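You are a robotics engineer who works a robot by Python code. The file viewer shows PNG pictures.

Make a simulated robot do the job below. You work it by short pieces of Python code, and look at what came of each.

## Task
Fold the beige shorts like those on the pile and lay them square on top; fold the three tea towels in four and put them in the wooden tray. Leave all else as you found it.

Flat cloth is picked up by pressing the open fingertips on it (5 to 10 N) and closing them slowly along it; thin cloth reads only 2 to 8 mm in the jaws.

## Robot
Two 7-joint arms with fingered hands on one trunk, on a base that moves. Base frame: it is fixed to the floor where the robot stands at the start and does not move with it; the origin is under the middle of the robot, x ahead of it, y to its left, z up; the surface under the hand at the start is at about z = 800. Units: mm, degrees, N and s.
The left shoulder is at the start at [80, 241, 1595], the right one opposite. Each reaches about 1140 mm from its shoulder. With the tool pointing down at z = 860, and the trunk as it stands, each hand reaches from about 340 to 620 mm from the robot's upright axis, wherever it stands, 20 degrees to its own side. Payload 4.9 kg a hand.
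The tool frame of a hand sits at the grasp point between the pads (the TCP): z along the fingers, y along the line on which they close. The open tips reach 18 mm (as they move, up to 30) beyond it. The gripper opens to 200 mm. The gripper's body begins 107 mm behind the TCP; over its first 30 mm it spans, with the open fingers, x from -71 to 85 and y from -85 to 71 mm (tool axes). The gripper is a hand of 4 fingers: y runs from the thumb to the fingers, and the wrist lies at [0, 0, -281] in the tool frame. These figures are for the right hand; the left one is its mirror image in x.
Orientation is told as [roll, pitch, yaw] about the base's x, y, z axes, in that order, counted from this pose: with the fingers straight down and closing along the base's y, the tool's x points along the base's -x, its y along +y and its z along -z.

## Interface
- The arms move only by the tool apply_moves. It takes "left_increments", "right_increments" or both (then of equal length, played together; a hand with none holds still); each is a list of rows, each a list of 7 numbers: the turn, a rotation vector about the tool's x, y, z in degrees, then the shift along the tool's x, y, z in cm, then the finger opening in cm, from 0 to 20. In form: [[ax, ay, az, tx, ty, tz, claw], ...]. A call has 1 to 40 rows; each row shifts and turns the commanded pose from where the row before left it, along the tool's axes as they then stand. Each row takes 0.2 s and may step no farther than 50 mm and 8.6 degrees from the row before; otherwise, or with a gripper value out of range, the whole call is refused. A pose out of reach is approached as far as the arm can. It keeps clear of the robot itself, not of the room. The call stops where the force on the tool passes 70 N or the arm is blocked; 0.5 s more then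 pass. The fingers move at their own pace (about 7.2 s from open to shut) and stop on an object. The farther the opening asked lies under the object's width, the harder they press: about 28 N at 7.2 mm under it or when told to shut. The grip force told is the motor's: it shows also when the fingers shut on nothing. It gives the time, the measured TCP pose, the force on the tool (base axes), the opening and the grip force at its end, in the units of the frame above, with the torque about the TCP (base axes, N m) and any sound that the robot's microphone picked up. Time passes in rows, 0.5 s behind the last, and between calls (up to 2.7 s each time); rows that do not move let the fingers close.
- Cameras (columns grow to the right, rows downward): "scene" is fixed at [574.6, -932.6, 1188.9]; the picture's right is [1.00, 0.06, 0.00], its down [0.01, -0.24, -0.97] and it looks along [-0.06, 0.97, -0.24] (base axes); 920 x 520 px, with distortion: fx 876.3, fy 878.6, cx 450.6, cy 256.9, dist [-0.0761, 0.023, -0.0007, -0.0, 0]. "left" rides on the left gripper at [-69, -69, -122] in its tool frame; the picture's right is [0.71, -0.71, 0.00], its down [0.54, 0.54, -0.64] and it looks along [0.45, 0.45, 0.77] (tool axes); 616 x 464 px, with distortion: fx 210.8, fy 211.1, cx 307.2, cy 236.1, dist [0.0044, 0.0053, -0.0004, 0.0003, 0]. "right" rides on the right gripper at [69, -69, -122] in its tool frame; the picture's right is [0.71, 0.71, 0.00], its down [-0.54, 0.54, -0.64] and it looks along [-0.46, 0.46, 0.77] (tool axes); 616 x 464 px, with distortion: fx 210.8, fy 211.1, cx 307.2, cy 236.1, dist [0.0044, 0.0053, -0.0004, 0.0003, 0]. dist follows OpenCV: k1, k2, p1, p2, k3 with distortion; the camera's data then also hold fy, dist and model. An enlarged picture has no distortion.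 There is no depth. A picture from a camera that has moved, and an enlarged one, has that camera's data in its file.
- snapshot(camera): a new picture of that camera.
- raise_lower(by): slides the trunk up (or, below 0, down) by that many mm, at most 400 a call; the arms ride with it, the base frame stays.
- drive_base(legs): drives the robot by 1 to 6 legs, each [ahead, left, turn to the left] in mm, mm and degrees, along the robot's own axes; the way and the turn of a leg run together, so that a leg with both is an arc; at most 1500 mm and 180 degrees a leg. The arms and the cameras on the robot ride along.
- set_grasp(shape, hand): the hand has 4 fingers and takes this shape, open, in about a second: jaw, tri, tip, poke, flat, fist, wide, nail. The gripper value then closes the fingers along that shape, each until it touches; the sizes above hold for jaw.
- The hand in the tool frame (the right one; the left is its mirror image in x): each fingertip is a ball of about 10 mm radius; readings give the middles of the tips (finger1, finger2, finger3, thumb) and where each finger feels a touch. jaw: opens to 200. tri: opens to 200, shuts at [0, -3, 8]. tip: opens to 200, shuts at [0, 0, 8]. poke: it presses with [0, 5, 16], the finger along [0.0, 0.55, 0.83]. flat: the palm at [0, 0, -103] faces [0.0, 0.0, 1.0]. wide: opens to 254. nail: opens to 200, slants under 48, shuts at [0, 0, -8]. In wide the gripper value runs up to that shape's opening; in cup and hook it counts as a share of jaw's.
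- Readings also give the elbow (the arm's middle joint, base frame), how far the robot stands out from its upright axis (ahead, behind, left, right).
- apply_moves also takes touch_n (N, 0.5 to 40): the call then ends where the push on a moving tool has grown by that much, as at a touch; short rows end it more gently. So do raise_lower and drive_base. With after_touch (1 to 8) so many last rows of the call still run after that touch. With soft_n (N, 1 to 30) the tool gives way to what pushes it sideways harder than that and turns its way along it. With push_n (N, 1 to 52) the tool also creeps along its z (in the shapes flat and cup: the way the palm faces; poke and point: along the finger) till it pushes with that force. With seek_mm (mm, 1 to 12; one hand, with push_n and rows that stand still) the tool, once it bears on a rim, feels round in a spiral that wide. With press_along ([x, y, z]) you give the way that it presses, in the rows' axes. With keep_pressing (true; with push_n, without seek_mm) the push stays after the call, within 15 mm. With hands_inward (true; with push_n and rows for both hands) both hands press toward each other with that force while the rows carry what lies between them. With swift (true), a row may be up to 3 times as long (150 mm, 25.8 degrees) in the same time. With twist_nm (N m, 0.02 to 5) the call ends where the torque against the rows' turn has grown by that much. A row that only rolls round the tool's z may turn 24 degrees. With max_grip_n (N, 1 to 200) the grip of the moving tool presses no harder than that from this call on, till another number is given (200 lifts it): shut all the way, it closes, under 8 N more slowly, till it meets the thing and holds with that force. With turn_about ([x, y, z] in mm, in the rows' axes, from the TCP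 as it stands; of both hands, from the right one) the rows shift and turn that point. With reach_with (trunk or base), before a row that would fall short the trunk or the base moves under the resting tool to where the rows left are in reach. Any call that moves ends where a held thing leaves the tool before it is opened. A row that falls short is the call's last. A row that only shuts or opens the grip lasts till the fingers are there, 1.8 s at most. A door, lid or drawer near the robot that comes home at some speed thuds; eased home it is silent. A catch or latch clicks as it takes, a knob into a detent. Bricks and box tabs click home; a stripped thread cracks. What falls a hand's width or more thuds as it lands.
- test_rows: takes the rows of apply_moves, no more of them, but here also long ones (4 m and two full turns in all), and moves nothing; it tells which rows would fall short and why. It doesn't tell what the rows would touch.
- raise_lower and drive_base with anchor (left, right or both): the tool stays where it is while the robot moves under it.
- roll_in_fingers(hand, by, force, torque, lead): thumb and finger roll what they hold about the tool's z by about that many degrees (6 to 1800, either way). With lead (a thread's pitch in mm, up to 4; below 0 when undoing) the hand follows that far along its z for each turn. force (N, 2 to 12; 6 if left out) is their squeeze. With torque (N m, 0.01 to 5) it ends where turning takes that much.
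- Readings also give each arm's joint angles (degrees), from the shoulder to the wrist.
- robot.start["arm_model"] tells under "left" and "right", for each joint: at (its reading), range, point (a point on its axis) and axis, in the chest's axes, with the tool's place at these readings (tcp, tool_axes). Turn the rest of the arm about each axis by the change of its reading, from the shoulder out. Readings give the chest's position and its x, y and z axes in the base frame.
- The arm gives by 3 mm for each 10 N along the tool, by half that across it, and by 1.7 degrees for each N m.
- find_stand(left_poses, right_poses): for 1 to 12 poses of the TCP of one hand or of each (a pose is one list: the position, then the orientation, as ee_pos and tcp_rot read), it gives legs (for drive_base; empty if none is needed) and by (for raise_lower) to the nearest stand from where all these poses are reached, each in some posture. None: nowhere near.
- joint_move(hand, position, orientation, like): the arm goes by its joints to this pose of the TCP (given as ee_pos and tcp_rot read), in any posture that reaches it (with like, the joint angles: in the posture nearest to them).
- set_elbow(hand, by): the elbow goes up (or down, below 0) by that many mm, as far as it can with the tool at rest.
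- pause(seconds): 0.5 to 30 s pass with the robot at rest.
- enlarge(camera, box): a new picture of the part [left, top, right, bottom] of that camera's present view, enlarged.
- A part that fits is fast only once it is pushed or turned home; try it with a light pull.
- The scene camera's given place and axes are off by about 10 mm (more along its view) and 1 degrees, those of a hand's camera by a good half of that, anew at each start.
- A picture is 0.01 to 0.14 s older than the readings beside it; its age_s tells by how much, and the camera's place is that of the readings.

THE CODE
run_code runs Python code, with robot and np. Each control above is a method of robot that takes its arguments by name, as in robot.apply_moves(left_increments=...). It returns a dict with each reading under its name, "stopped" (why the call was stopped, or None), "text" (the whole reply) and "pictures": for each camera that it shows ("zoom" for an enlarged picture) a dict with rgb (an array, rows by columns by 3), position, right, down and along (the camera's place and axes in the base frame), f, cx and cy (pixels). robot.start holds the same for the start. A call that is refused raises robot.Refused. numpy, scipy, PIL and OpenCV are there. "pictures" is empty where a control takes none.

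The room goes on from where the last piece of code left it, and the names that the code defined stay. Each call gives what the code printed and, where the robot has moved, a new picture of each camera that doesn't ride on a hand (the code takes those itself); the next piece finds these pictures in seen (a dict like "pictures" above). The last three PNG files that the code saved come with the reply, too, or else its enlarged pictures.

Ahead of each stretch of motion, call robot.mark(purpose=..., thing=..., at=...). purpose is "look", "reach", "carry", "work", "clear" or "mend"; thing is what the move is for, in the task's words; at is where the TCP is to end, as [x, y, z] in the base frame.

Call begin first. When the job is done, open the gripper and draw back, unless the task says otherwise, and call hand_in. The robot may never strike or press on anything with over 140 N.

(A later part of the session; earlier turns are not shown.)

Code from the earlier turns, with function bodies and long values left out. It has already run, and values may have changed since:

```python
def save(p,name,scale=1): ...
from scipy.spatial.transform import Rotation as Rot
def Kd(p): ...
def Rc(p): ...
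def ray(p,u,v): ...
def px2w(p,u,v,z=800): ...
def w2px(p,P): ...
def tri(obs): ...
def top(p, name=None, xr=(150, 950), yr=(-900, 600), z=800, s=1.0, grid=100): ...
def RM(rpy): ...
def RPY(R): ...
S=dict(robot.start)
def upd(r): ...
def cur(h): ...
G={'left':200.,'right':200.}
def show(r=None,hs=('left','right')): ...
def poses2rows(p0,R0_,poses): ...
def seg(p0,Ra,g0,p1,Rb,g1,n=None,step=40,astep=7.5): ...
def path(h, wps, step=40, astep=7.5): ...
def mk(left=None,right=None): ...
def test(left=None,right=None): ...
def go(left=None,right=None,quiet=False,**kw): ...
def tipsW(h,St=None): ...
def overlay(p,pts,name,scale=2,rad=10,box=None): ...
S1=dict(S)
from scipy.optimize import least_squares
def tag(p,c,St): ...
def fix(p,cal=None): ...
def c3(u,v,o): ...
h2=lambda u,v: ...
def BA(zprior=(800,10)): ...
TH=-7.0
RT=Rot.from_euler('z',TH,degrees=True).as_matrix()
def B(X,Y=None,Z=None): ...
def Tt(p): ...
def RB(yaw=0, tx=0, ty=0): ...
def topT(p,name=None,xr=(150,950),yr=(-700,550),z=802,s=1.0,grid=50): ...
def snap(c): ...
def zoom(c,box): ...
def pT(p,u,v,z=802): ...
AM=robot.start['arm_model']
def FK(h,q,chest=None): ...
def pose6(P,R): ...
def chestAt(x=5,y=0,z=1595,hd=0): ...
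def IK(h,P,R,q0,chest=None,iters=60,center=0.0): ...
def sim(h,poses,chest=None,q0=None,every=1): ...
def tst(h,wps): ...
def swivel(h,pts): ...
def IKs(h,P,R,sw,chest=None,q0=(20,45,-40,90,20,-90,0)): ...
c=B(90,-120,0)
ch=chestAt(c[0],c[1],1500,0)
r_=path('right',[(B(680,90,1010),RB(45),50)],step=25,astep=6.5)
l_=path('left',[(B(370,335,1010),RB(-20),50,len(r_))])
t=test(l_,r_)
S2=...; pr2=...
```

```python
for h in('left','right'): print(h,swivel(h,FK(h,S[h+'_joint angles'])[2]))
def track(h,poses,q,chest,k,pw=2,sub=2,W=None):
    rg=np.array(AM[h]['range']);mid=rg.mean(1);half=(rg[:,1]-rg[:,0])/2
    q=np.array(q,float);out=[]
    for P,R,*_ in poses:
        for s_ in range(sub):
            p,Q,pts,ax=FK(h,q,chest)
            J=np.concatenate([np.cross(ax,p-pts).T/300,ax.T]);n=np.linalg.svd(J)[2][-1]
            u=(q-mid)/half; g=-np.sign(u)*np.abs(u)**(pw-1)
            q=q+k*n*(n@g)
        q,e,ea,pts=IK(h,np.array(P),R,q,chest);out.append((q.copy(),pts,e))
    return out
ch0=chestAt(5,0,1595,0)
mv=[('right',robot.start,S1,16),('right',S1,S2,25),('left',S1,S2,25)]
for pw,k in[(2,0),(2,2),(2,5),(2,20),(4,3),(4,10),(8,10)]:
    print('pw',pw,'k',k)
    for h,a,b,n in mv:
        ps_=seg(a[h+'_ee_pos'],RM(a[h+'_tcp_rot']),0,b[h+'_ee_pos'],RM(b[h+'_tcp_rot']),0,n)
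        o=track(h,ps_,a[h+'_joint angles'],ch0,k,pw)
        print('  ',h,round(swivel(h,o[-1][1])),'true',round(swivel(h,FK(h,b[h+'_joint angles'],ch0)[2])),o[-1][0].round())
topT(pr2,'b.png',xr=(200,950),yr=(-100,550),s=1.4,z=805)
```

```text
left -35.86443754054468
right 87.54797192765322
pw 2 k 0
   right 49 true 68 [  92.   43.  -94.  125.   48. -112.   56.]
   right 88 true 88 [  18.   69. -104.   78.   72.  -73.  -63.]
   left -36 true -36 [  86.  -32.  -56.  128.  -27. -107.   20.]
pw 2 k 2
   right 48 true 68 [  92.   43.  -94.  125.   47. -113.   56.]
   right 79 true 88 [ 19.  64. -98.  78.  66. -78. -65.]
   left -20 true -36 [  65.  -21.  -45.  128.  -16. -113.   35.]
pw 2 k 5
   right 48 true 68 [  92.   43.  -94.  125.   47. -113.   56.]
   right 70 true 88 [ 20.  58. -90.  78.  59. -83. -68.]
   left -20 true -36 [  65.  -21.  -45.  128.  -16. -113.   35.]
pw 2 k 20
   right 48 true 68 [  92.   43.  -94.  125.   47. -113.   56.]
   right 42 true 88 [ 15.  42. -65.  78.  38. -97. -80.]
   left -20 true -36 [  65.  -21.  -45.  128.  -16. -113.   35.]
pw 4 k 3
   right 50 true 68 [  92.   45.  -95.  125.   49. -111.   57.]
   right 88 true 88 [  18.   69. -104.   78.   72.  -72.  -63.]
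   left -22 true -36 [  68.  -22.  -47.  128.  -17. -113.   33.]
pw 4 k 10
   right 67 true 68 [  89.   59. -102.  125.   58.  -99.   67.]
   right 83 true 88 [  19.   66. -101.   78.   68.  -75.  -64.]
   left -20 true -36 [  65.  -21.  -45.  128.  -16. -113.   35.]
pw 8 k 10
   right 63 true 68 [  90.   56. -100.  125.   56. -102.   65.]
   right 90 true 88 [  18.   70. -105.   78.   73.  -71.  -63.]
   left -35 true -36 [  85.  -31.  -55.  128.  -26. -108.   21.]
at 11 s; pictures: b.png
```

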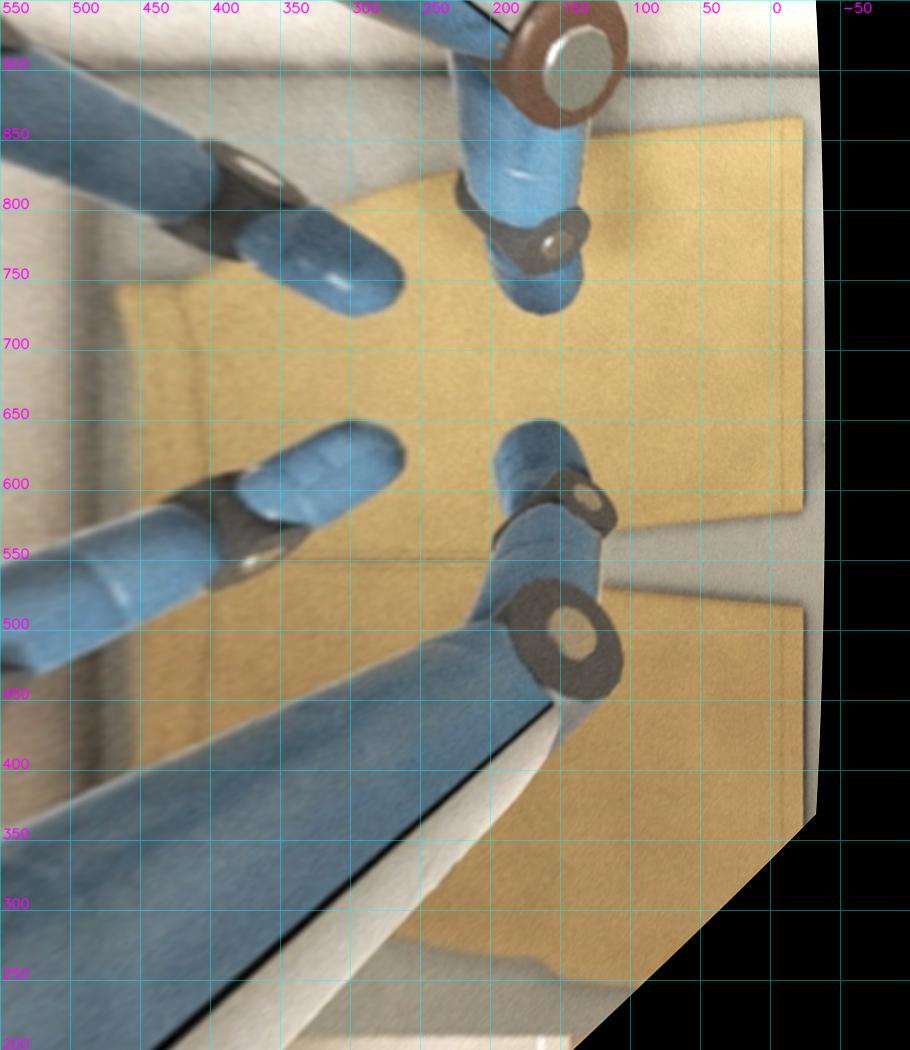

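```python
def drive_to(X,Y,hd=None,**kw):
    x,y,h=S['robot x, y, heading'];t=B(X,Y,0);d=Rot.from_euler('z',-h,degrees=True).apply([t[0]-x,t[1]-y,0])
    turn=0 if hd is None else hd+TH-h
    r=upd(robot.drive_base(legs=[[float(d[0]),float(d[1]),float(turn)]],**kw));showT();return r
def showT(hs=('left','right')):
    x,y,h=S['robot x, y, heading']
    print('t',S['time'],'stopped:',S.get('stopped'),'baseT',Tt([x,y,0])[:2],round(h-TH,1),'chest z',S['chest position'][2])
    for h in hs:
        print(' ',h,Tt(S[h+'_ee_pos']),RPY(RT.T@RM(S[h+'_tcp_rot'])),'F',S[h+'_contact_force'],'w',S[h+'_grip_width'],'gf',S[h+'_gripper_force'],'elb',Tt(S[h+'_elbow']).round(),'q',np.round(S[h+'_joint angles']))
def show(r=None,hs=('left','right')): showT(hs)
r=drive_to(100,-100)
print(r['text'][-600:])
ch=None
q1,e,pts,s_=IKs('left',B(670,370,950),RB(-45),10,None,q0=(30,30,-20,80,10,-90,30));print(q1,e,Tt(pts[3]),s_)
q0=np.array(S['left_joint angles'])
for t in np.linspace(0,1,9):
    p,Q,pts,_=FK('left',q0+(q1-q0)*t);print(Tt(p).round(),Tt(pts[5]).round(),Tt(pts[3]).round(),(Q[:,2]).round(2))
```

```text
t 12.6 stopped: None baseT [ 92.8 -98.9] 7.0 chest z 1595.1
  left [ 464.7  233.4 1010.3] [  0.    0.1 -19.8] F [-0.3, -0.5, 1.6] w 49.9 gf 0.1 elb [ 186.  -66. 1202.] q [  85.  -32.  -55.  129.  -27. -108.   20.]
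  right [ 776.6  -11.  1010.7] [ 0.4  0.  45.1] F [-1.3, 0.5, 0.7] w 49.6 gf 0.0 elb [ 618. -373. 1427.] q [  18.   69. -104.   79.   71.  -73.  -62.]
 38.1]
right_contact_force: [-1.3, 0.5, 0.7]
right_wrist_torque: [-0.12, -0.28, 0.0]
right_grip_width: 49.6
right_gripper_force: 0.0
right_shape: jaw
right_fingertips: [[34.0, -0.7, 7.6], [-0.2, 34.6, 8.0], [-33.9, 0.0, 8.0], [0.1, -34.7, 7.8]]
right_joint angles: [18.5, 69.1, -103.9, 78.8, 71.4, -73.0, -62.4]
right_elbow: [568.0, -446.0, 1427.0]
trunk travel left (down, up): [-613.0, 227.0]
robot x, y, heading: [80.1, -109.5, 0.0]
stands out: [760.0, 300.0, 370.0, 420.0]
chest position: [89.6, -114.9, 1595.1]
chest axes: [[1.0, 0.0012, -0.0048], [-0.0012, 1.0, 0.0014], [0.0048, -0.0014, 1.0]]
[  39.2   17.1  -29.7   88.2    8.6 -102.9   29.2] 1.4345109614906945e-12 [ 275.7  252.2 1178.2] 10.00000000000084
[ 461.  233. 1011.] [ 461.  233. 1292.] [ 188.  -66. 1202.] [ 0. -0. -1.]
[465. 249. 980.] [ 473.  245. 1261.] [ 168.  -25. 1181.] [-0.  0. -1.]
[474. 269. 954.] [ 487.  262. 1234.] [ 157.   20. 1164.] [-0.  0. -1.]
[488. 292. 935.] [ 505.  282. 1215.] [ 155.   67. 1153.] [-0.1  0.  -1. ]
[509. 316. 922.] [ 527.  304. 1202.] [ 163.  112. 1148.] [-0.1  0.1 -1. ]
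[538. 338. 917.] [ 555.  326. 1197.] [ 180.  155. 1147.] [-0.1  0.1 -1. ]
[575. 356. 920.] [ 589.  345. 1200.] [ 205.  194. 1153.] [-0.  0. -1.]
[619. 368. 931.] [ 627.  361. 1212.] [ 238.  227. 1163.] [-0.  0. -1.]
[670. 370. 950.] [ 670.  370. 1231.] [ 276.  252. 1178.] [ 0.  0. -1.]
at 13 s; pictures: scene
```

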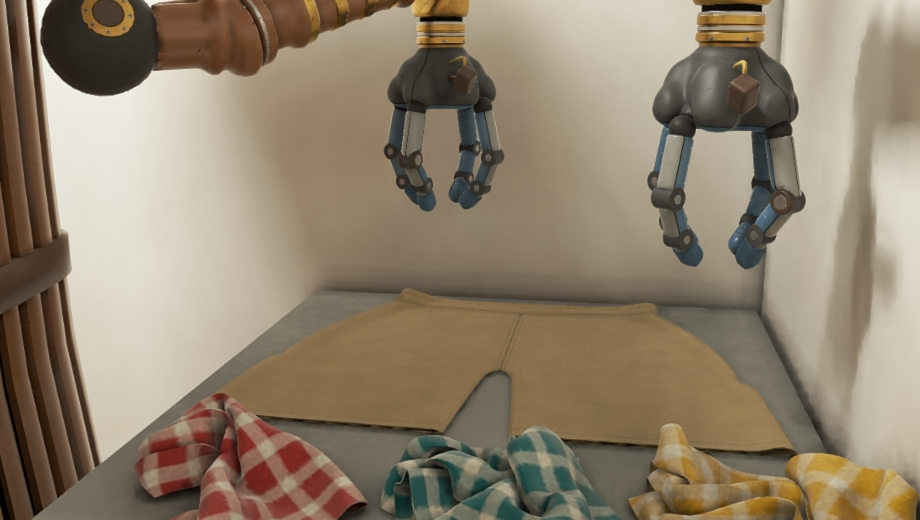

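```python
def jm(h,P,R,like=None):
    kw={} if like is None else {'like':[float(x) for x in like]}
    r=upd(robot.joint_move(hand=h,position=[float(x) for x in P],orientation=[float(x) for x in RPY(R)],**kw));showT([h]);return r
robot.mark(purpose='reach',thing='beige shorts, far waist corner',at=list(B(716,418,818)))
q1,e,pts,s_=IKs('left',B(695,390,960),RB(-45),12,None,q0=q1)
jm('left',B(695,390,960),RB(-45),q1)
upd(robot.raise_lower(by=-60));showT()
pl3=snap('left');pr3=snap('right');S3=dict(S)
topT(pl3,'a.png',xr=(550,920),yr=(200,560),s=2.5,z=805);topT(pr3,'b.png',xr=(600,950),yr=(-150,200),s=2.5,z=805);save(pl3,'l.png',2)
```

```text
t 17.2 stopped: None baseT [ 92.6 -98.6] 7.0 chest z 1595.2
  left [694.8 390.2 960.3] [  0.   -0.1 -44.8] F [-0.1, 0.0, 0.4] w 49.9 gf 0.1 elb [ 295.  270. 1190.] q [  38.   21.  -29.   85.   10. -103.   30.]
t 18.5 stopped: None baseT [ 92.6 -98.6] 7.0 chest z 1534.5
  left [694.7 390.3 900.4] [  0.   -0.1 -44.8] F [-0.7, 1.1, -0.3] w 49.9 gf 0.1 elb [ 297.  267. 1129.] q [  37.   21.  -27.   85.   10. -103.   29.]
  right [775.1  -8.4 951.6] [ 0.2  0.  45.2] F [0.8, 0.2, 1.2] w 49.6 gf 0.1 elb [ 618. -373. 1367.] q [  19.   69. -104.   79.   71.  -73.  -62.]
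at 19 s; pictures: scene, a.png, b.png, l.png
```

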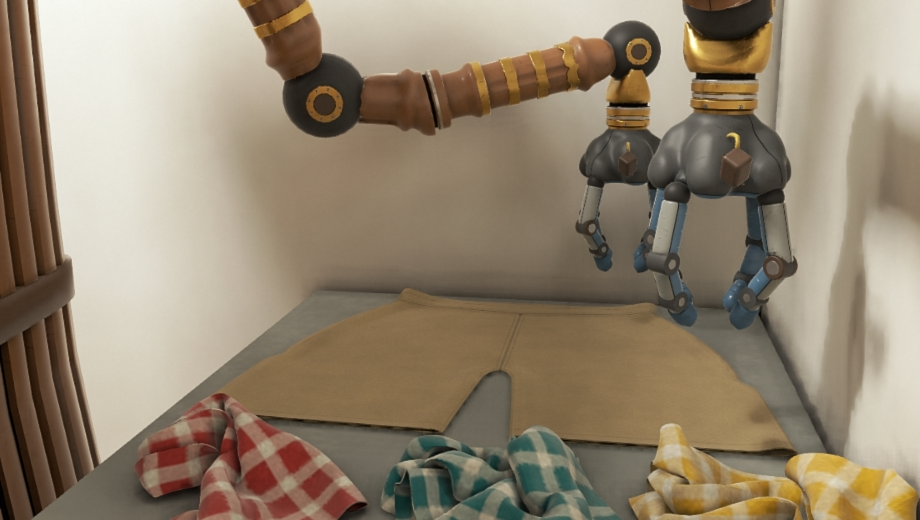

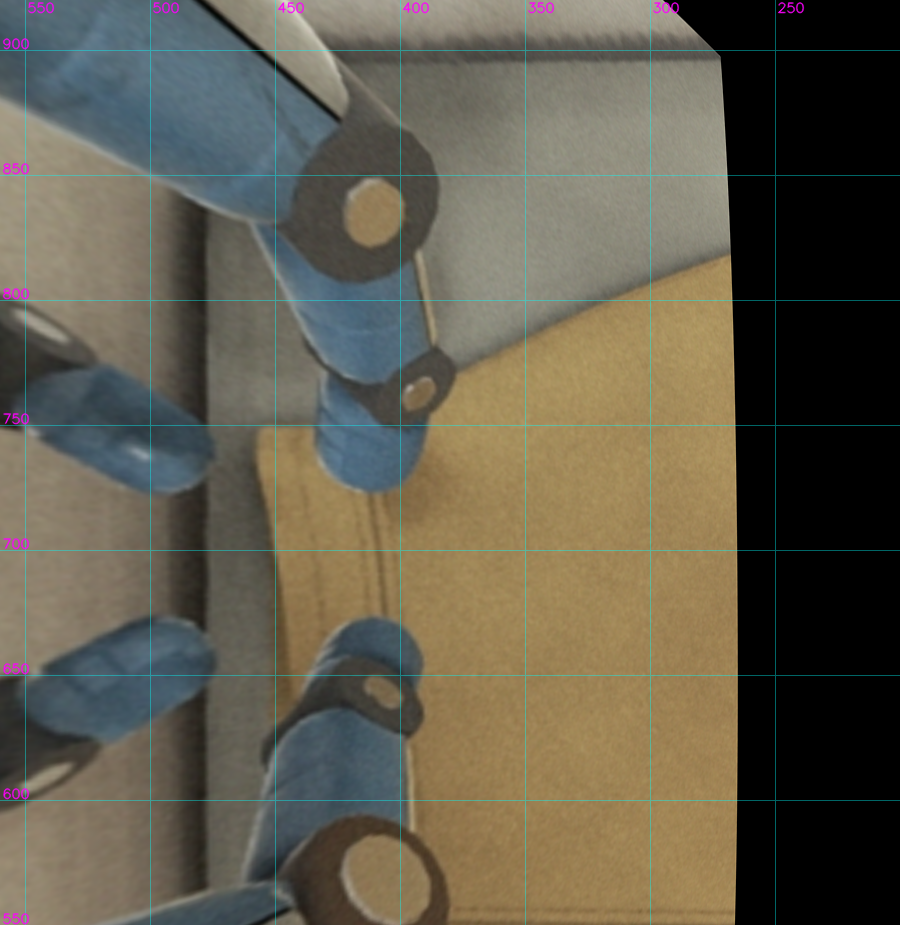

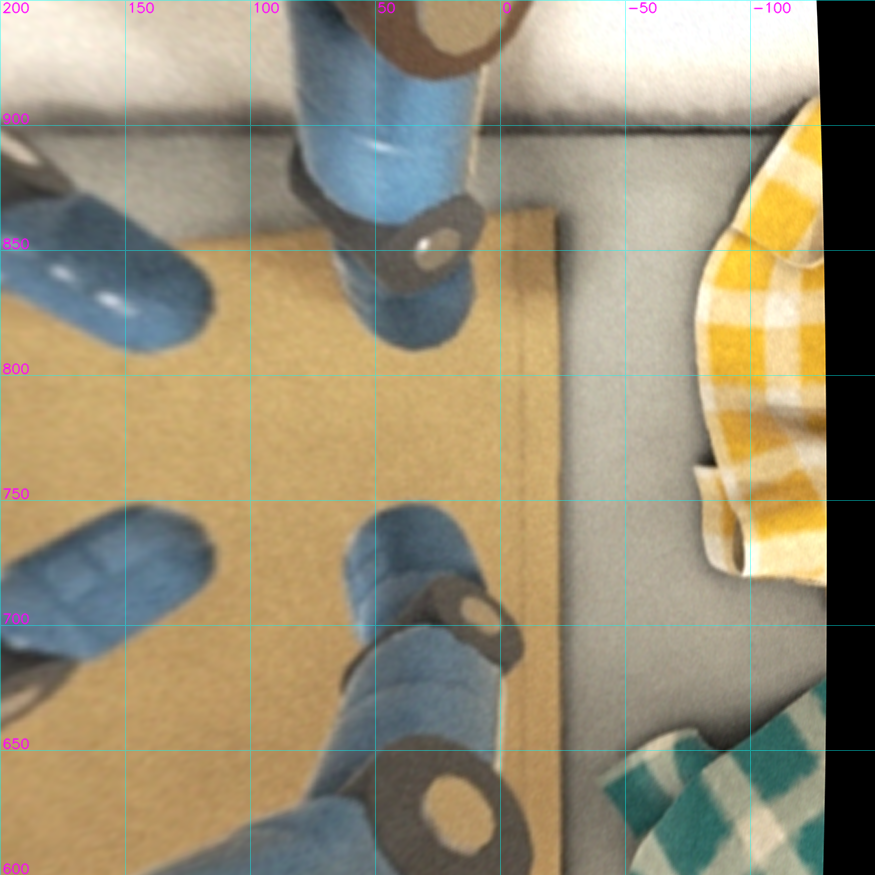

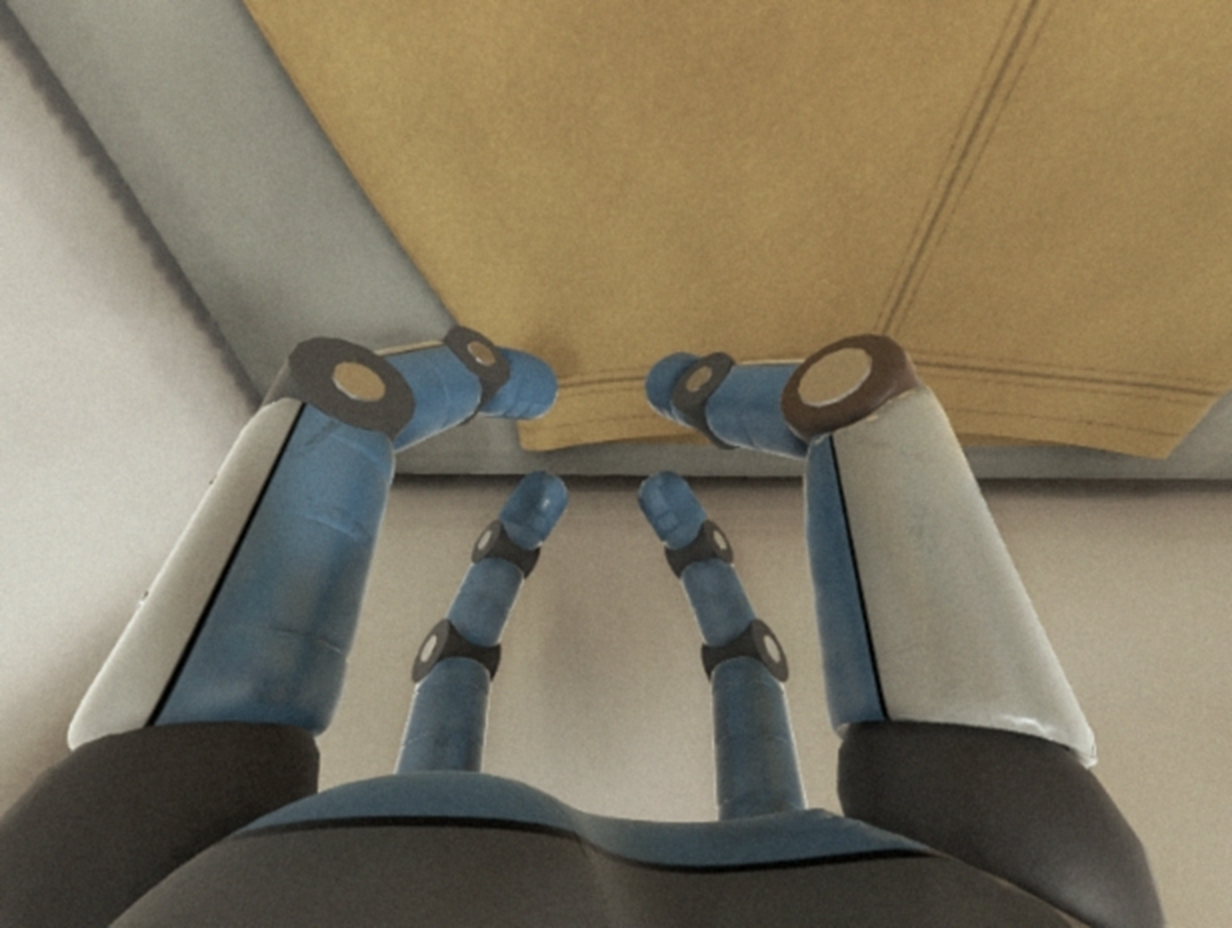

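```python
robot.mark(purpose='reach',thing='beige shorts, far leg',at=list(B(828,5,820)))
l_=path('left',[(B(726,411,860),RB(-45,0,3),50,4),(B(726,412,830),RB(-45,0,3),50,2)])
r_=path('right',[(B(824,5,880),RB(45,3),50,4),(B(828,5,830),RB(45,3),50,2)])
t=test(l_,r_)
go(l_,r_)
def still(h,n,g=None): 
    return [[0,0,0,0,0,0,(G[h] if g is None else g)/10]]*n
def raw(left=None,right=None,**kw):
    a={}
    if left: a['left_increments']=left;G['left']=left[-1][6]*10
    if right: a['right_increments']=right;G['right']=right[-1][6]*10
    r=upd(robot.apply_moves(**a,**kw));showT([h for h,x in(('left',left),('right',right)) if x]);return r
if abs(S['right_contact_force'][0])<6 and abs(S['left_contact_force'][1])<6:
    r=raw(still('left',8),still('right',8),push_n=8);print(r['text'])
    save(snap('left'),'l.png',1.5);save(snap('right'),'r.png',1.5);save(zoom('scene',[560,220,900,480]),'z.png')
```

```text
every row is in reach
left fingertips at the last pose, as now bent (base frame): [[793.0, 293.0, 820.0], [799.0, 342.0, 823.0], [750.0, 348.0, 823.0], [744.0, 299.0, 820.0]]
right fingertips at the last pose, as now bent (base frame): [[796.0, -118.0, 820.0], [802.0, -70.0, 820.0], [850.0, -76.0, 823.0], [845.0, -125.0, 823.0]]
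t 20.9 stopped: None baseT [ 92.6 -98.6] 7.0 chest z 1535.8
  left [726.  411.4 829.2] [  2.    2.2 -45.1] F [0.3, 1.7, -0.5] w 49.9 gf 0.0 elb [ 325.  277. 1145.] q [ 33.  25. -27.  69.   8. -90.  29.]
  right [828.9   4.4 829.8] [-2.1 -2.1 45.2] F [0.0, 1.7, -0.7] w 49.6 gf 0.1 elb [ 590. -290. 1309.] q [   7.   61. -102.   52.   69.  -62.  -74.]
t 22.7 stopped: None baseT [ 92.5 -98.7] 7.0 chest z 1535.8
  left [726.5 412.2 821.3] [  1.8   2.  -45.1] F [-0.7, 0.4, 6.8] w 50.2 gf 0.1 elb [ 329.  278. 1148.] q [ 33.  25. -27.  67.   8. -89.  29.]
  right [829.4   4.5 821.7] [-1.9 -2.  45.2] F [-2.5, 0.9, 9.3] w 49.6 gf 0.1 elb [ 586. -282. 1304.] q [   6.   60. -101.   49.   70.  -61.  -76.]
time: 22.7
left_ee_pos: [771.3, 320.6, 821.3]
left_tcp_rot: [1.8, 2.0, -52.1]
left_contact_force: [-0.7, 0.4, 6.8]
left_mean force: [-0.61, 0.42, 4.58]
left_wrist_torque: [-0.36, -0.01, -0.07]
left_grip_width: 50.2
left_gripper_force: 0.1
left_shape: jaw
left_fingertips: [[-33.9, -0.7, 8.0], [-0.4, 35.1, 7.9], [35.2, 0.0, 8.3], [0.4, -35.5, 8.7]]
left_joint angles: [33.1, 25.4, -26.7, 66.7, 8.5, -88.8, 29.1]
left_elbow: [360.0, 236.0, 1148.0]
right_ee_pos: [823.8, -96.6, 821.7]
right_tcp_rot: [-1.9, -2.0, 38.2]
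right_contact_force: [-2.5, 0.9, 9.3]
right_mean force: [-1.51, 1.07, 4.55]
right_wrist_torque: [-0.16, -0.09, 0.04]
right_grip_width: 49.6
right_gripper_force: 0.1
right_shape: jaw
right_fingertips: [[34.0, -0.7, 7.6], [-0.2, 34.6, 8.0], [-33.9, 0.0, 8.0], [0.1, -34.7, 7.8]]
right_joint angles: [5.8, 59.9, -101.3, 49.1, 69.7, -61.2, -76.2]
right_elbow: [547.0, -351.0, 1304.0]
left joints allow a turn about the tool's z of: [230.0, -150.0]
right joints allow a turn about the tool's z of: [260.0, -90.0]
trunk travel left (down, up): [-553.0, 287.0]
robot x, y, heading: [79.8, -109.2, 0.0]
stands out: [820.0, 300.0, 500.0, 330.0]
chest position: [87.1, -111.2, 1535.8]
chest axes: [[1.0, 0.0016, -0.0035], [-0.0016, 1.0, -0.0007], [0.0035, 0.0007, 1.0]]
at 23 s; pictures: scene, l.png, r.png, z.png
```

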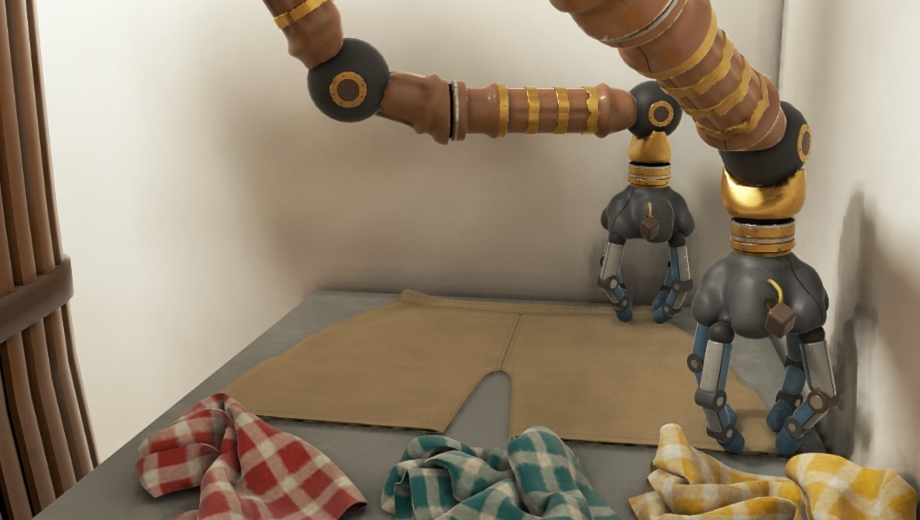

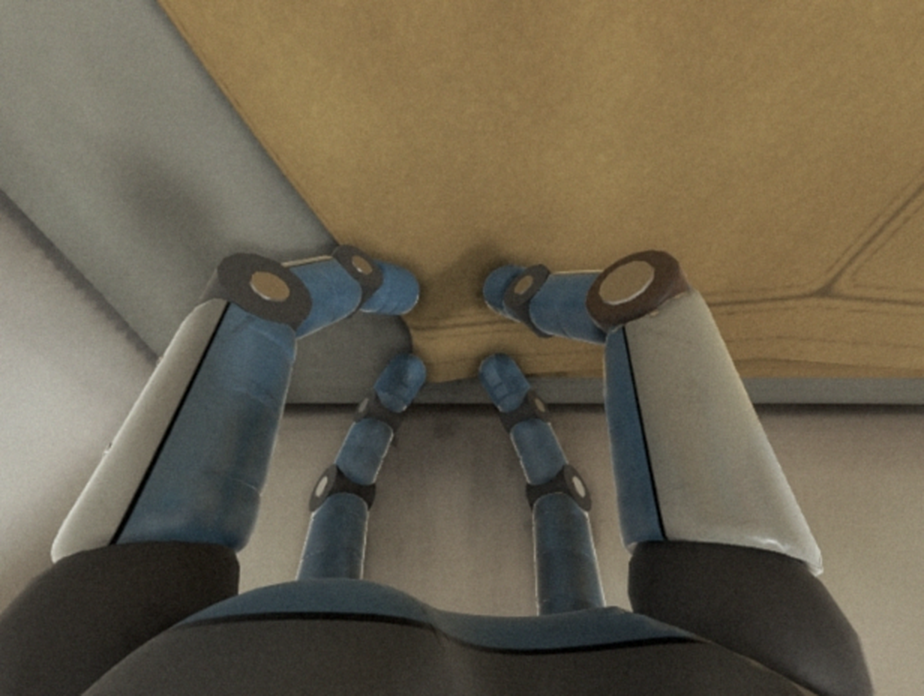

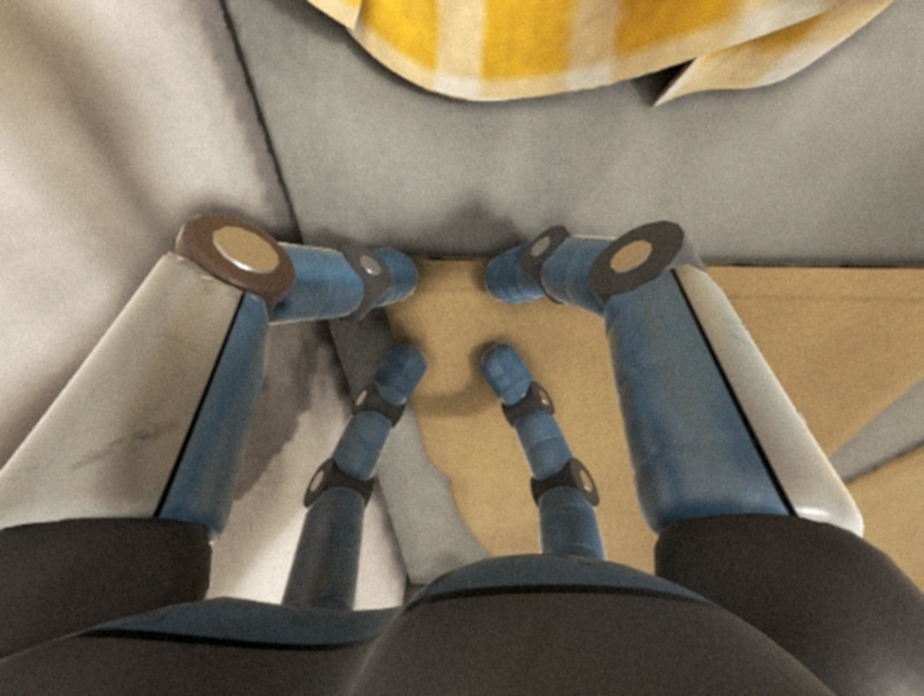

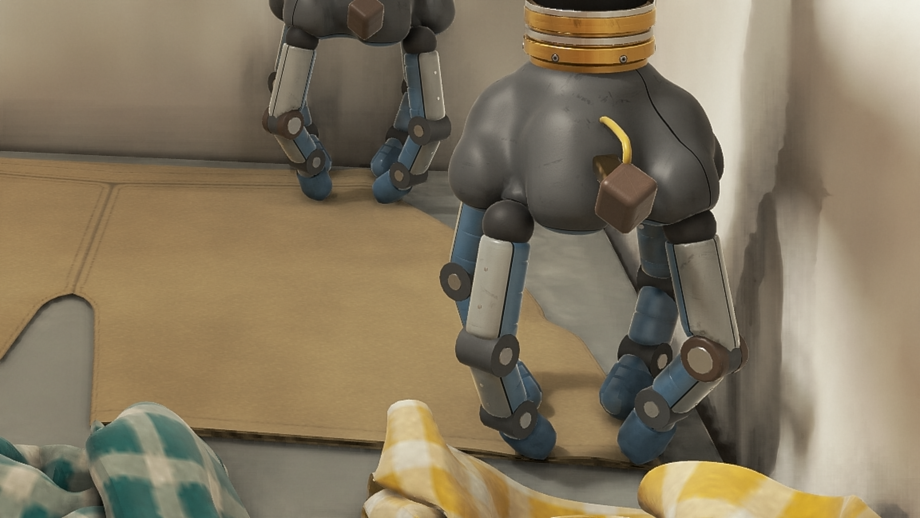

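```python
robot.mark(purpose='work',thing='beige shorts, pinch the far leg',at=list(B(828,5,821)))
def closing(g0,step=6,tail=2): return [[0,0,0,0,0,0,g/10] for g in list(np.arange(g0-step,0,-step))+[0]*tail]
c_=[[float(x) for x in r] for r in closing(50)]
r=raw(c_,c_,push_n=8);print(r['text'])
save(snap('left'),'l.png',1.5);save(snap('right'),'r.png',1.5);save(zoom('scene',[560,220,900,480]),'z.png')
```

```text
t 26.8 stopped: None baseT [ 92.6 -98.6] 7.0 chest z 1535.7
  left [726.6 412.3 815.3] [  2.    2.1 -45.1] F [0.3, -1.5, 8.3] w 24.9 gf 28.0 elb [ 328.  277. 1147.] q [ 33.  25. -27.  66.   8. -88.  29.]
  right [830.    4.1 815.4] [-2.3 -2.2 45.3] F [-1.0, 0.1, 6.9] w 25.3 gf 28.3 elb [ 583. -279. 1301.] q [   6.   59. -101.   48.   69.  -60.  -76.]
time: 26.8
left_ee_pos: [771.4, 320.7, 815.3]
left_tcp_rot: [2.0, 2.1, -52.1]
left_contact_force: [0.3, -1.5, 8.3]
left_mean force: [-0.38, -0.36, 6.88]
left_wrist_torque: [-0.16, 0.19, 0.03]
left_grip_width: 24.9
left_gripper_force: 28.0
left_shape: jaw
left_fingertips: [[-7.9, -0.7, 0.6], [-0.4, 10.3, 1.0], [8.2, -2.3, 1.3], [-0.4, -12.7, 1.9]]
left_joint angles: [32.9, 25.3, -26.7, 66.0, 8.3, -87.9, 29.2]
left_elbow: [359.0, 235.0, 1147.0]
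right_ee_pos: [824.3, -97.1, 815.4]
right_tcp_rot: [-2.3, -2.2, 38.3]
right_contact_force: [-1.0, 0.1, 6.9]
right_mean force: [-0.9, -0.08, 6.56]
right_wrist_torque: [0.0, -0.22, -0.02]
right_grip_width: 25.3
right_gripper_force: 28.3
right_shape: jaw
right_fingertips: [[7.6, -0.3, -0.1], [-0.3, 9.0, 0.5], [-8.0, -0.7, 1.0], [-0.5, -12.9, 2.3]]
right_joint angles: [5.5, 59.4, -101.3, 48.3, 69.1, -60.5, -76.2]
right_elbow: [545.0, -348.0, 1301.0]
left joints allow a turn about the tool's z of: [230.0, -150.0]
right joints allow a turn about the tool's z of: [260.0, -90.0]
trunk travel left (down, up): [-553.0, 287.0]
robot x, y, heading: [79.9, -109.2, 0.0]
stands out: [810.0, 300.0, 500.0, 320.0]
chest position: [87.7, -111.2, 1535.7]
chest axes: [[1.0, 0.0015, -0.0039], [-0.0015, 1.0, -0.0007], [0.0039, 0.0007, 1.0]]
at 27 s; pictures: scene, l.png, r.png, z.png
```

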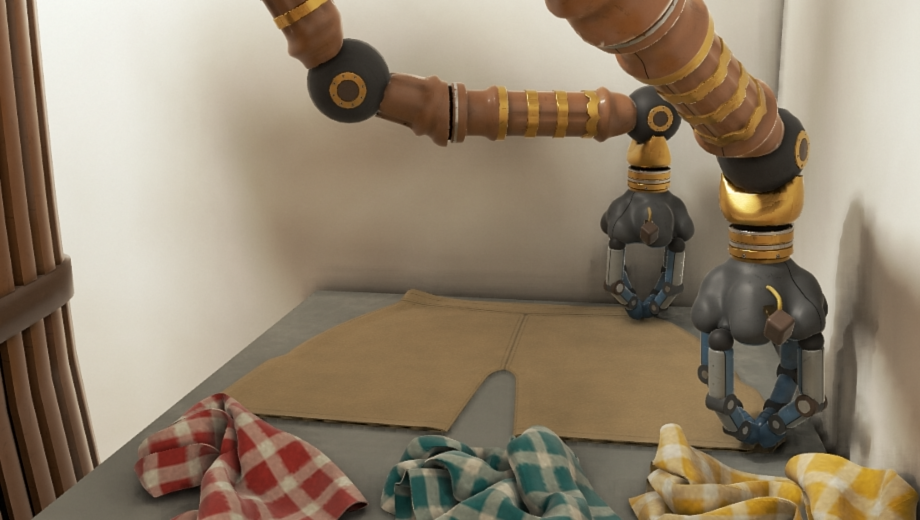

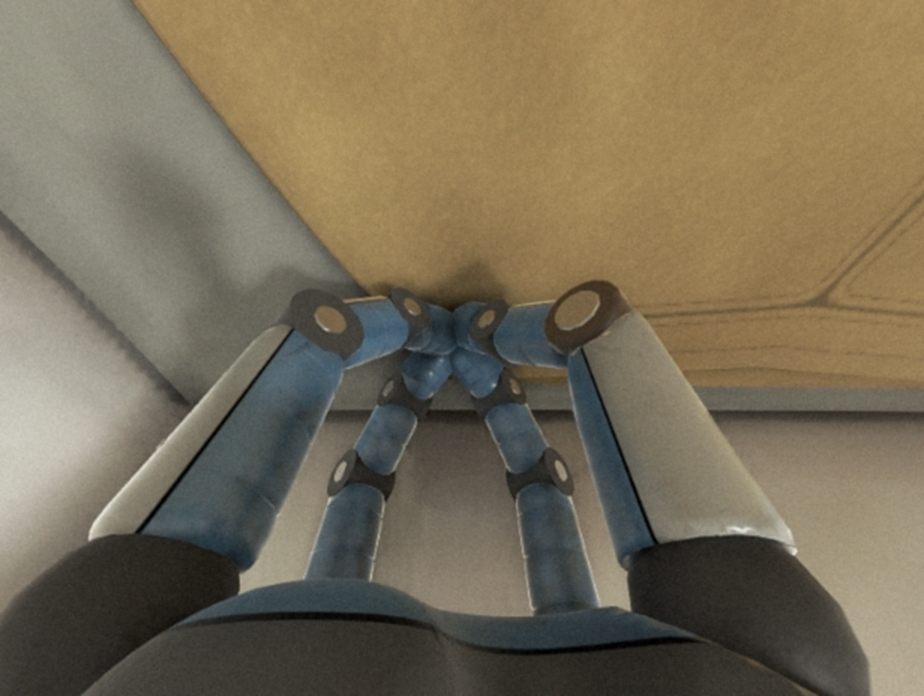

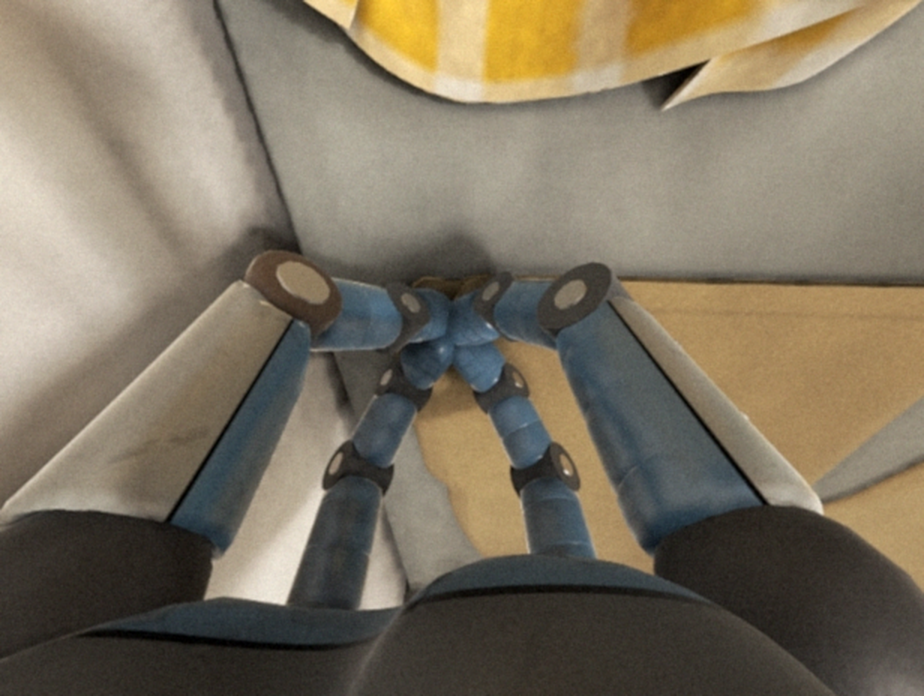

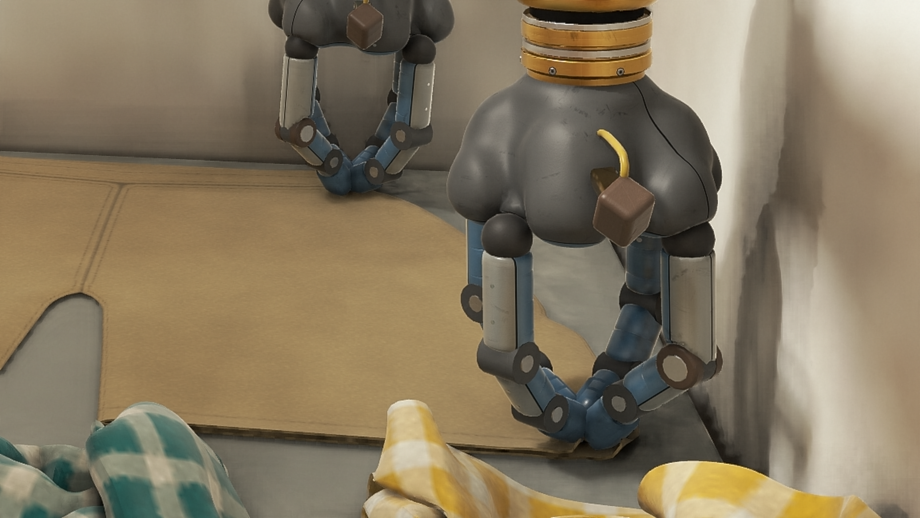

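```python
robot.mark(purpose='work',thing='beige shorts, fold leg on leg',at=list(B(290,5,835)))
l_=path('left',[(B(716,410,855),RB(-45,2,3),0,4)])
r_=path('right',[(B(818,4,865),RB(45,5),0,4)])
r=go(l_,r_);print(S['left_fingertips'],S['right_fingertips'])
save(snap('left'),'l.png',1.5);save(snap('right'),'r.png',1.5);save(zoom('scene',[560,220,900,480]),'z.png')
```

```text
t 27.9 stopped: stopped in row 4 (left hand): the held thing left the tool; the commanded pose is now the measured one baseT [ 92.5 -98.7] 7.0 chest z 1535.7
  left [716.7 411.1 844.2] [  3.1   1.2 -45.1] F [0.4, 0.2, 2.6] w 13.0 gf 0.1 elb [ 308.  270. 1136.] q [ 35.  22. -26.  74.   7. -92.  28.]
  right [819.8   3.6 853.5] [-3.1 -3.1 44.8] F [0.5, 0.1, 1.2] w 25.2 gf 27.6 elb [ 595. -316. 1316.] q [  11.   62. -103.   60.   65.  -64.  -69.]
[[-14.3, 0.9, 8.4], [-0.1, 15.2, 7.5], [15.3, -0.8, 7.8], [0.4, -17.0, 7.5]] [[7.8, -1.5, 0.3], [-0.3, 9.0, 0.5], [-8.0, -0.7, 1.0], [-0.5, -12.9, 2.3]]
at 28 s; pictures: scene, l.png, r.png, z.png
```

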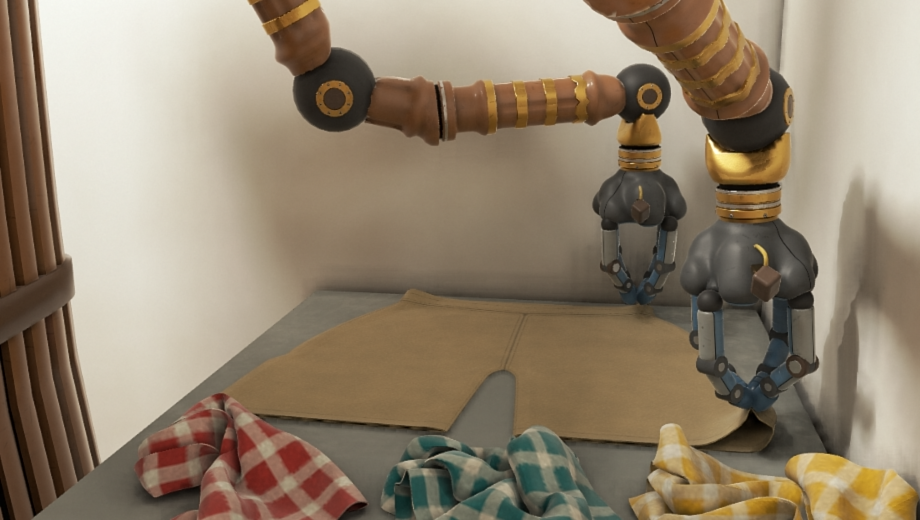

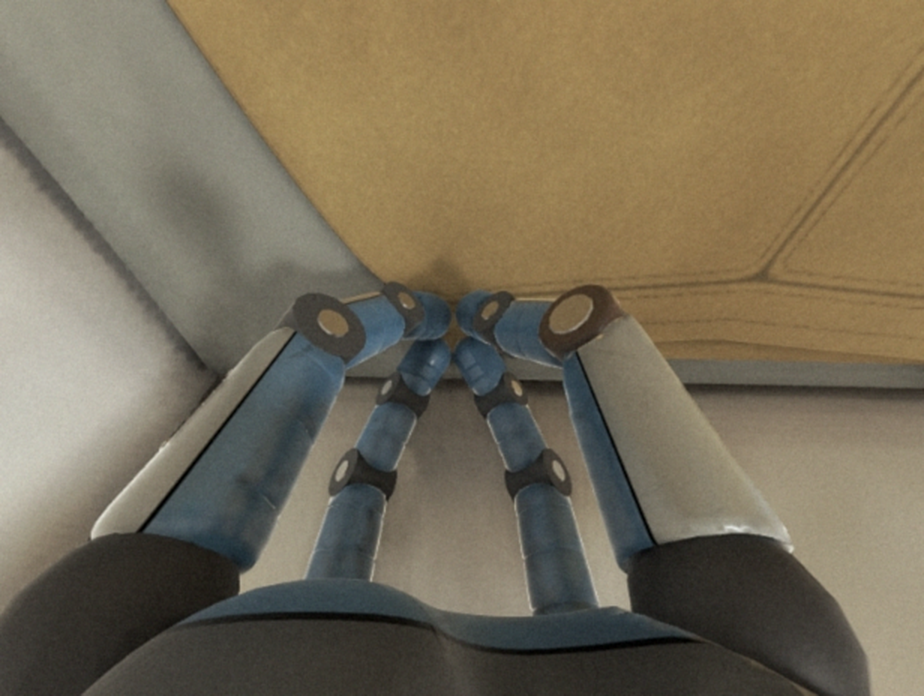

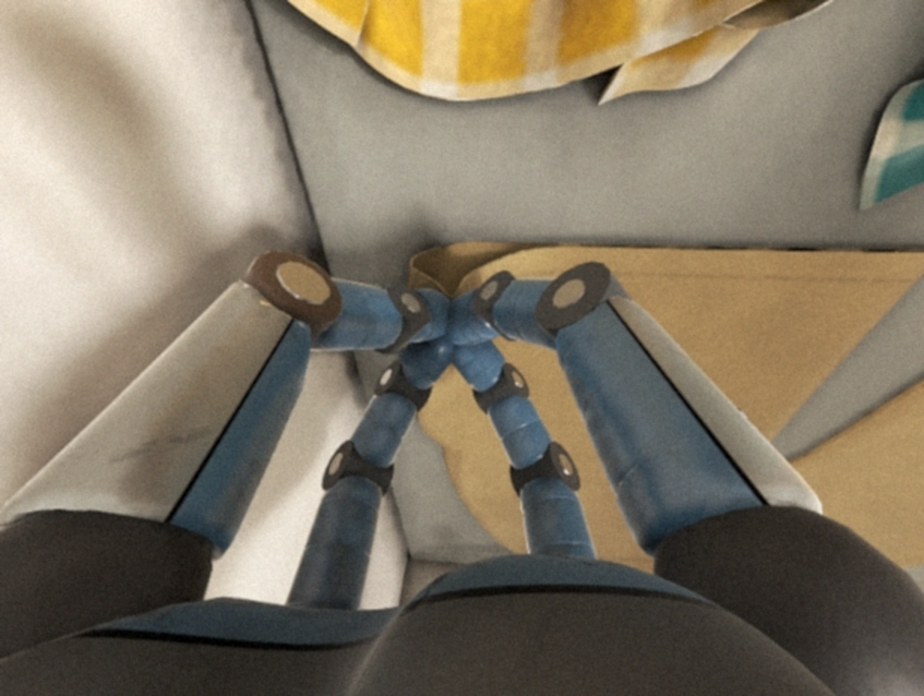

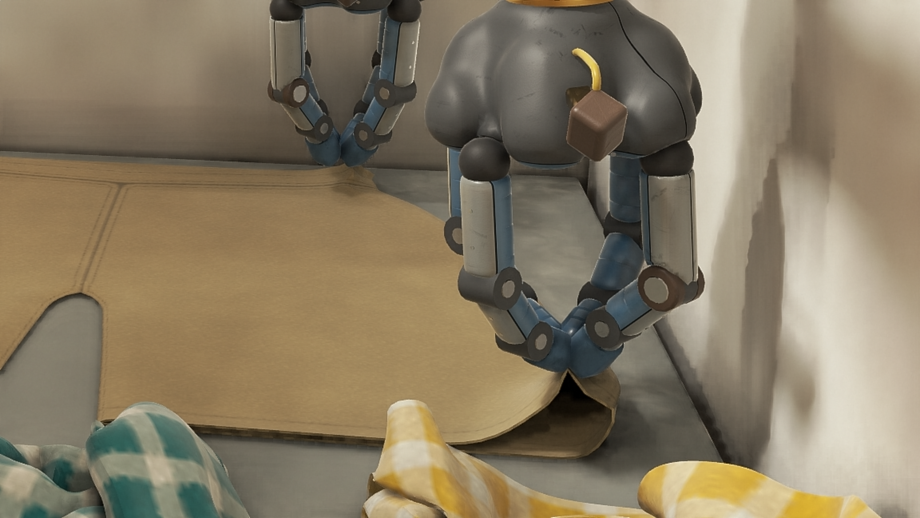

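```python
robot.mark(purpose='mend',thing='beige shorts, grip the waist corner anew',at=list(B(738,394,821)))
l_=path('left',[(B(715,345,890),RB(0),30)])
go(l_)
r=upd(robot.set_grasp(shape='tip',hand='left'));G['left']=200.;showT(['left']);print(S['left_fingertips'])
pl4=snap('left');save(pl4,'l.png',1.5);save(zoom('scene',[460,120,860,420]),'z.png')
```

```text
t 30.2 stopped: None baseT [ 92.6 -98.6] 7.0 chest z 1535.8
  left [714.7 344.7 890.5] [ 0.1  0.  -0. ] F [-0.9, -0.7, -1.2] w 28.2 gf 0.0 elb [ 310.  238. 1129.] q [  25.   20.  -18.   83.    6. -102.   76.]
t 31.1 stopped: None baseT [ 92.6 -98.6] 7.0 chest z 1535.8
  left [714.7 344.8 890.4] [ 0.1  0.  -0.1] F [-0.9, -0.7, -1.1] w 189.4 gf 0.1 elb [ 310.  238. 1129.] q [  25.   20.  -18.   83.    6. -102.   76.]
[[-138.8, 0.0, -7.4], [-0.5, 108.7, 8.3], [138.8, 0.1, -6.7], [0.4, -108.2, 9.4]]
at 31 s; pictures: scene, l.png, z.png
```

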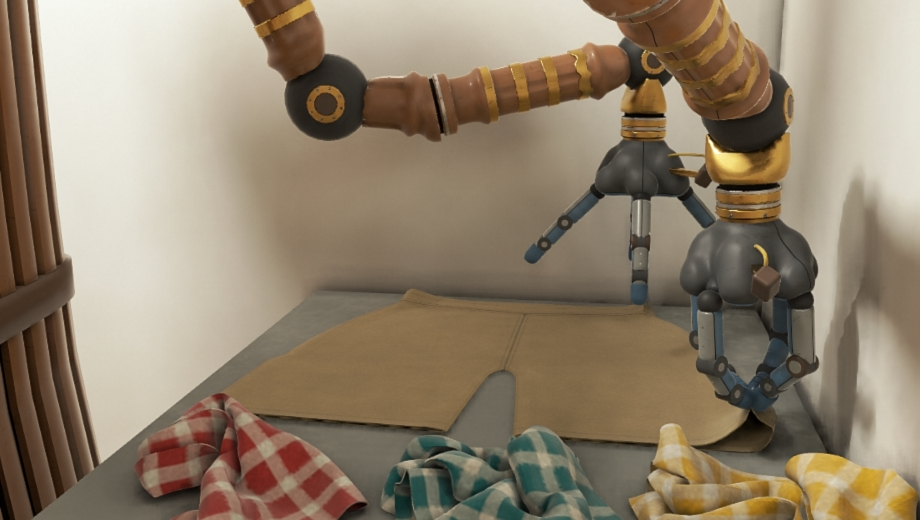

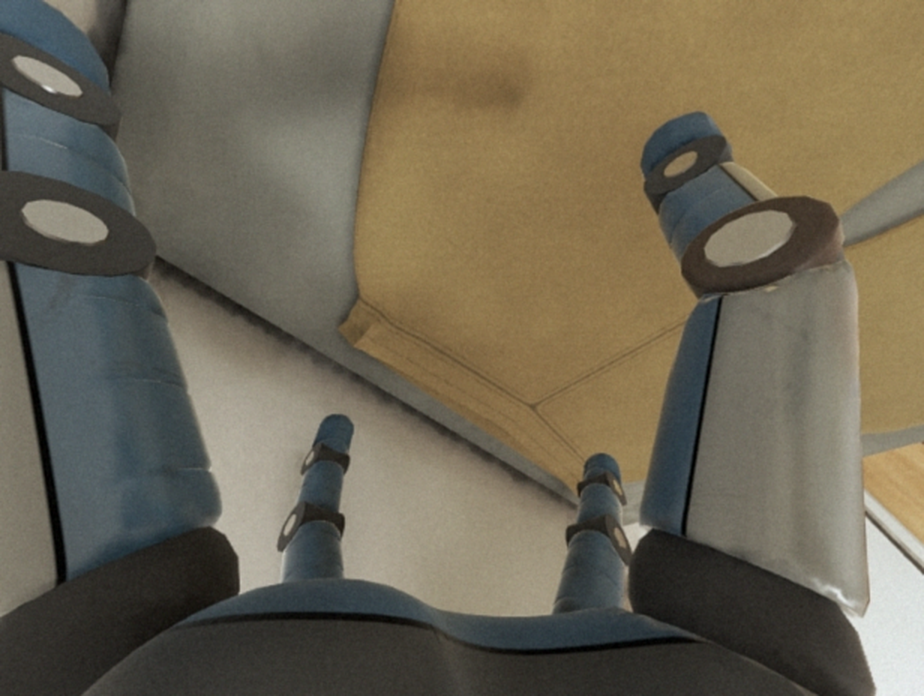

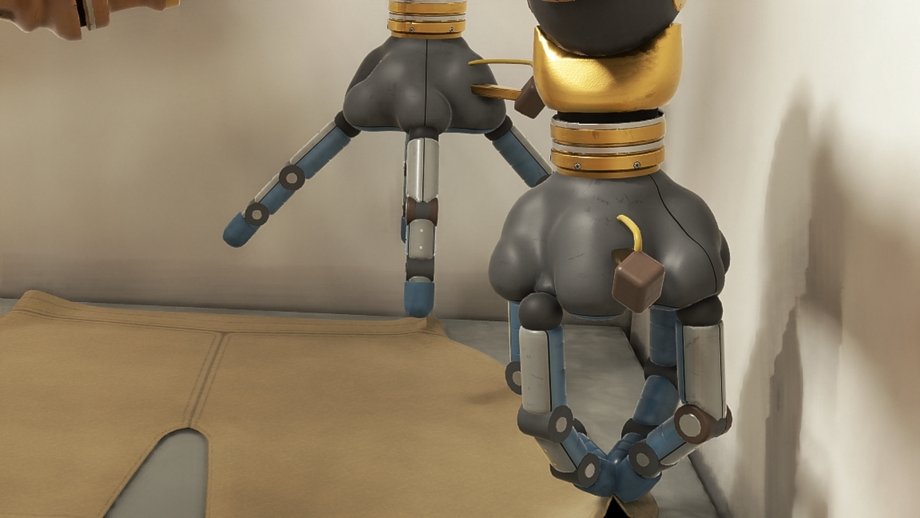

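```python
topT(pl4,'a.png',xr=(600,920),yr=(250,520),s=3,z=808)
```

```text
at 31 s; pictures: a.png
```

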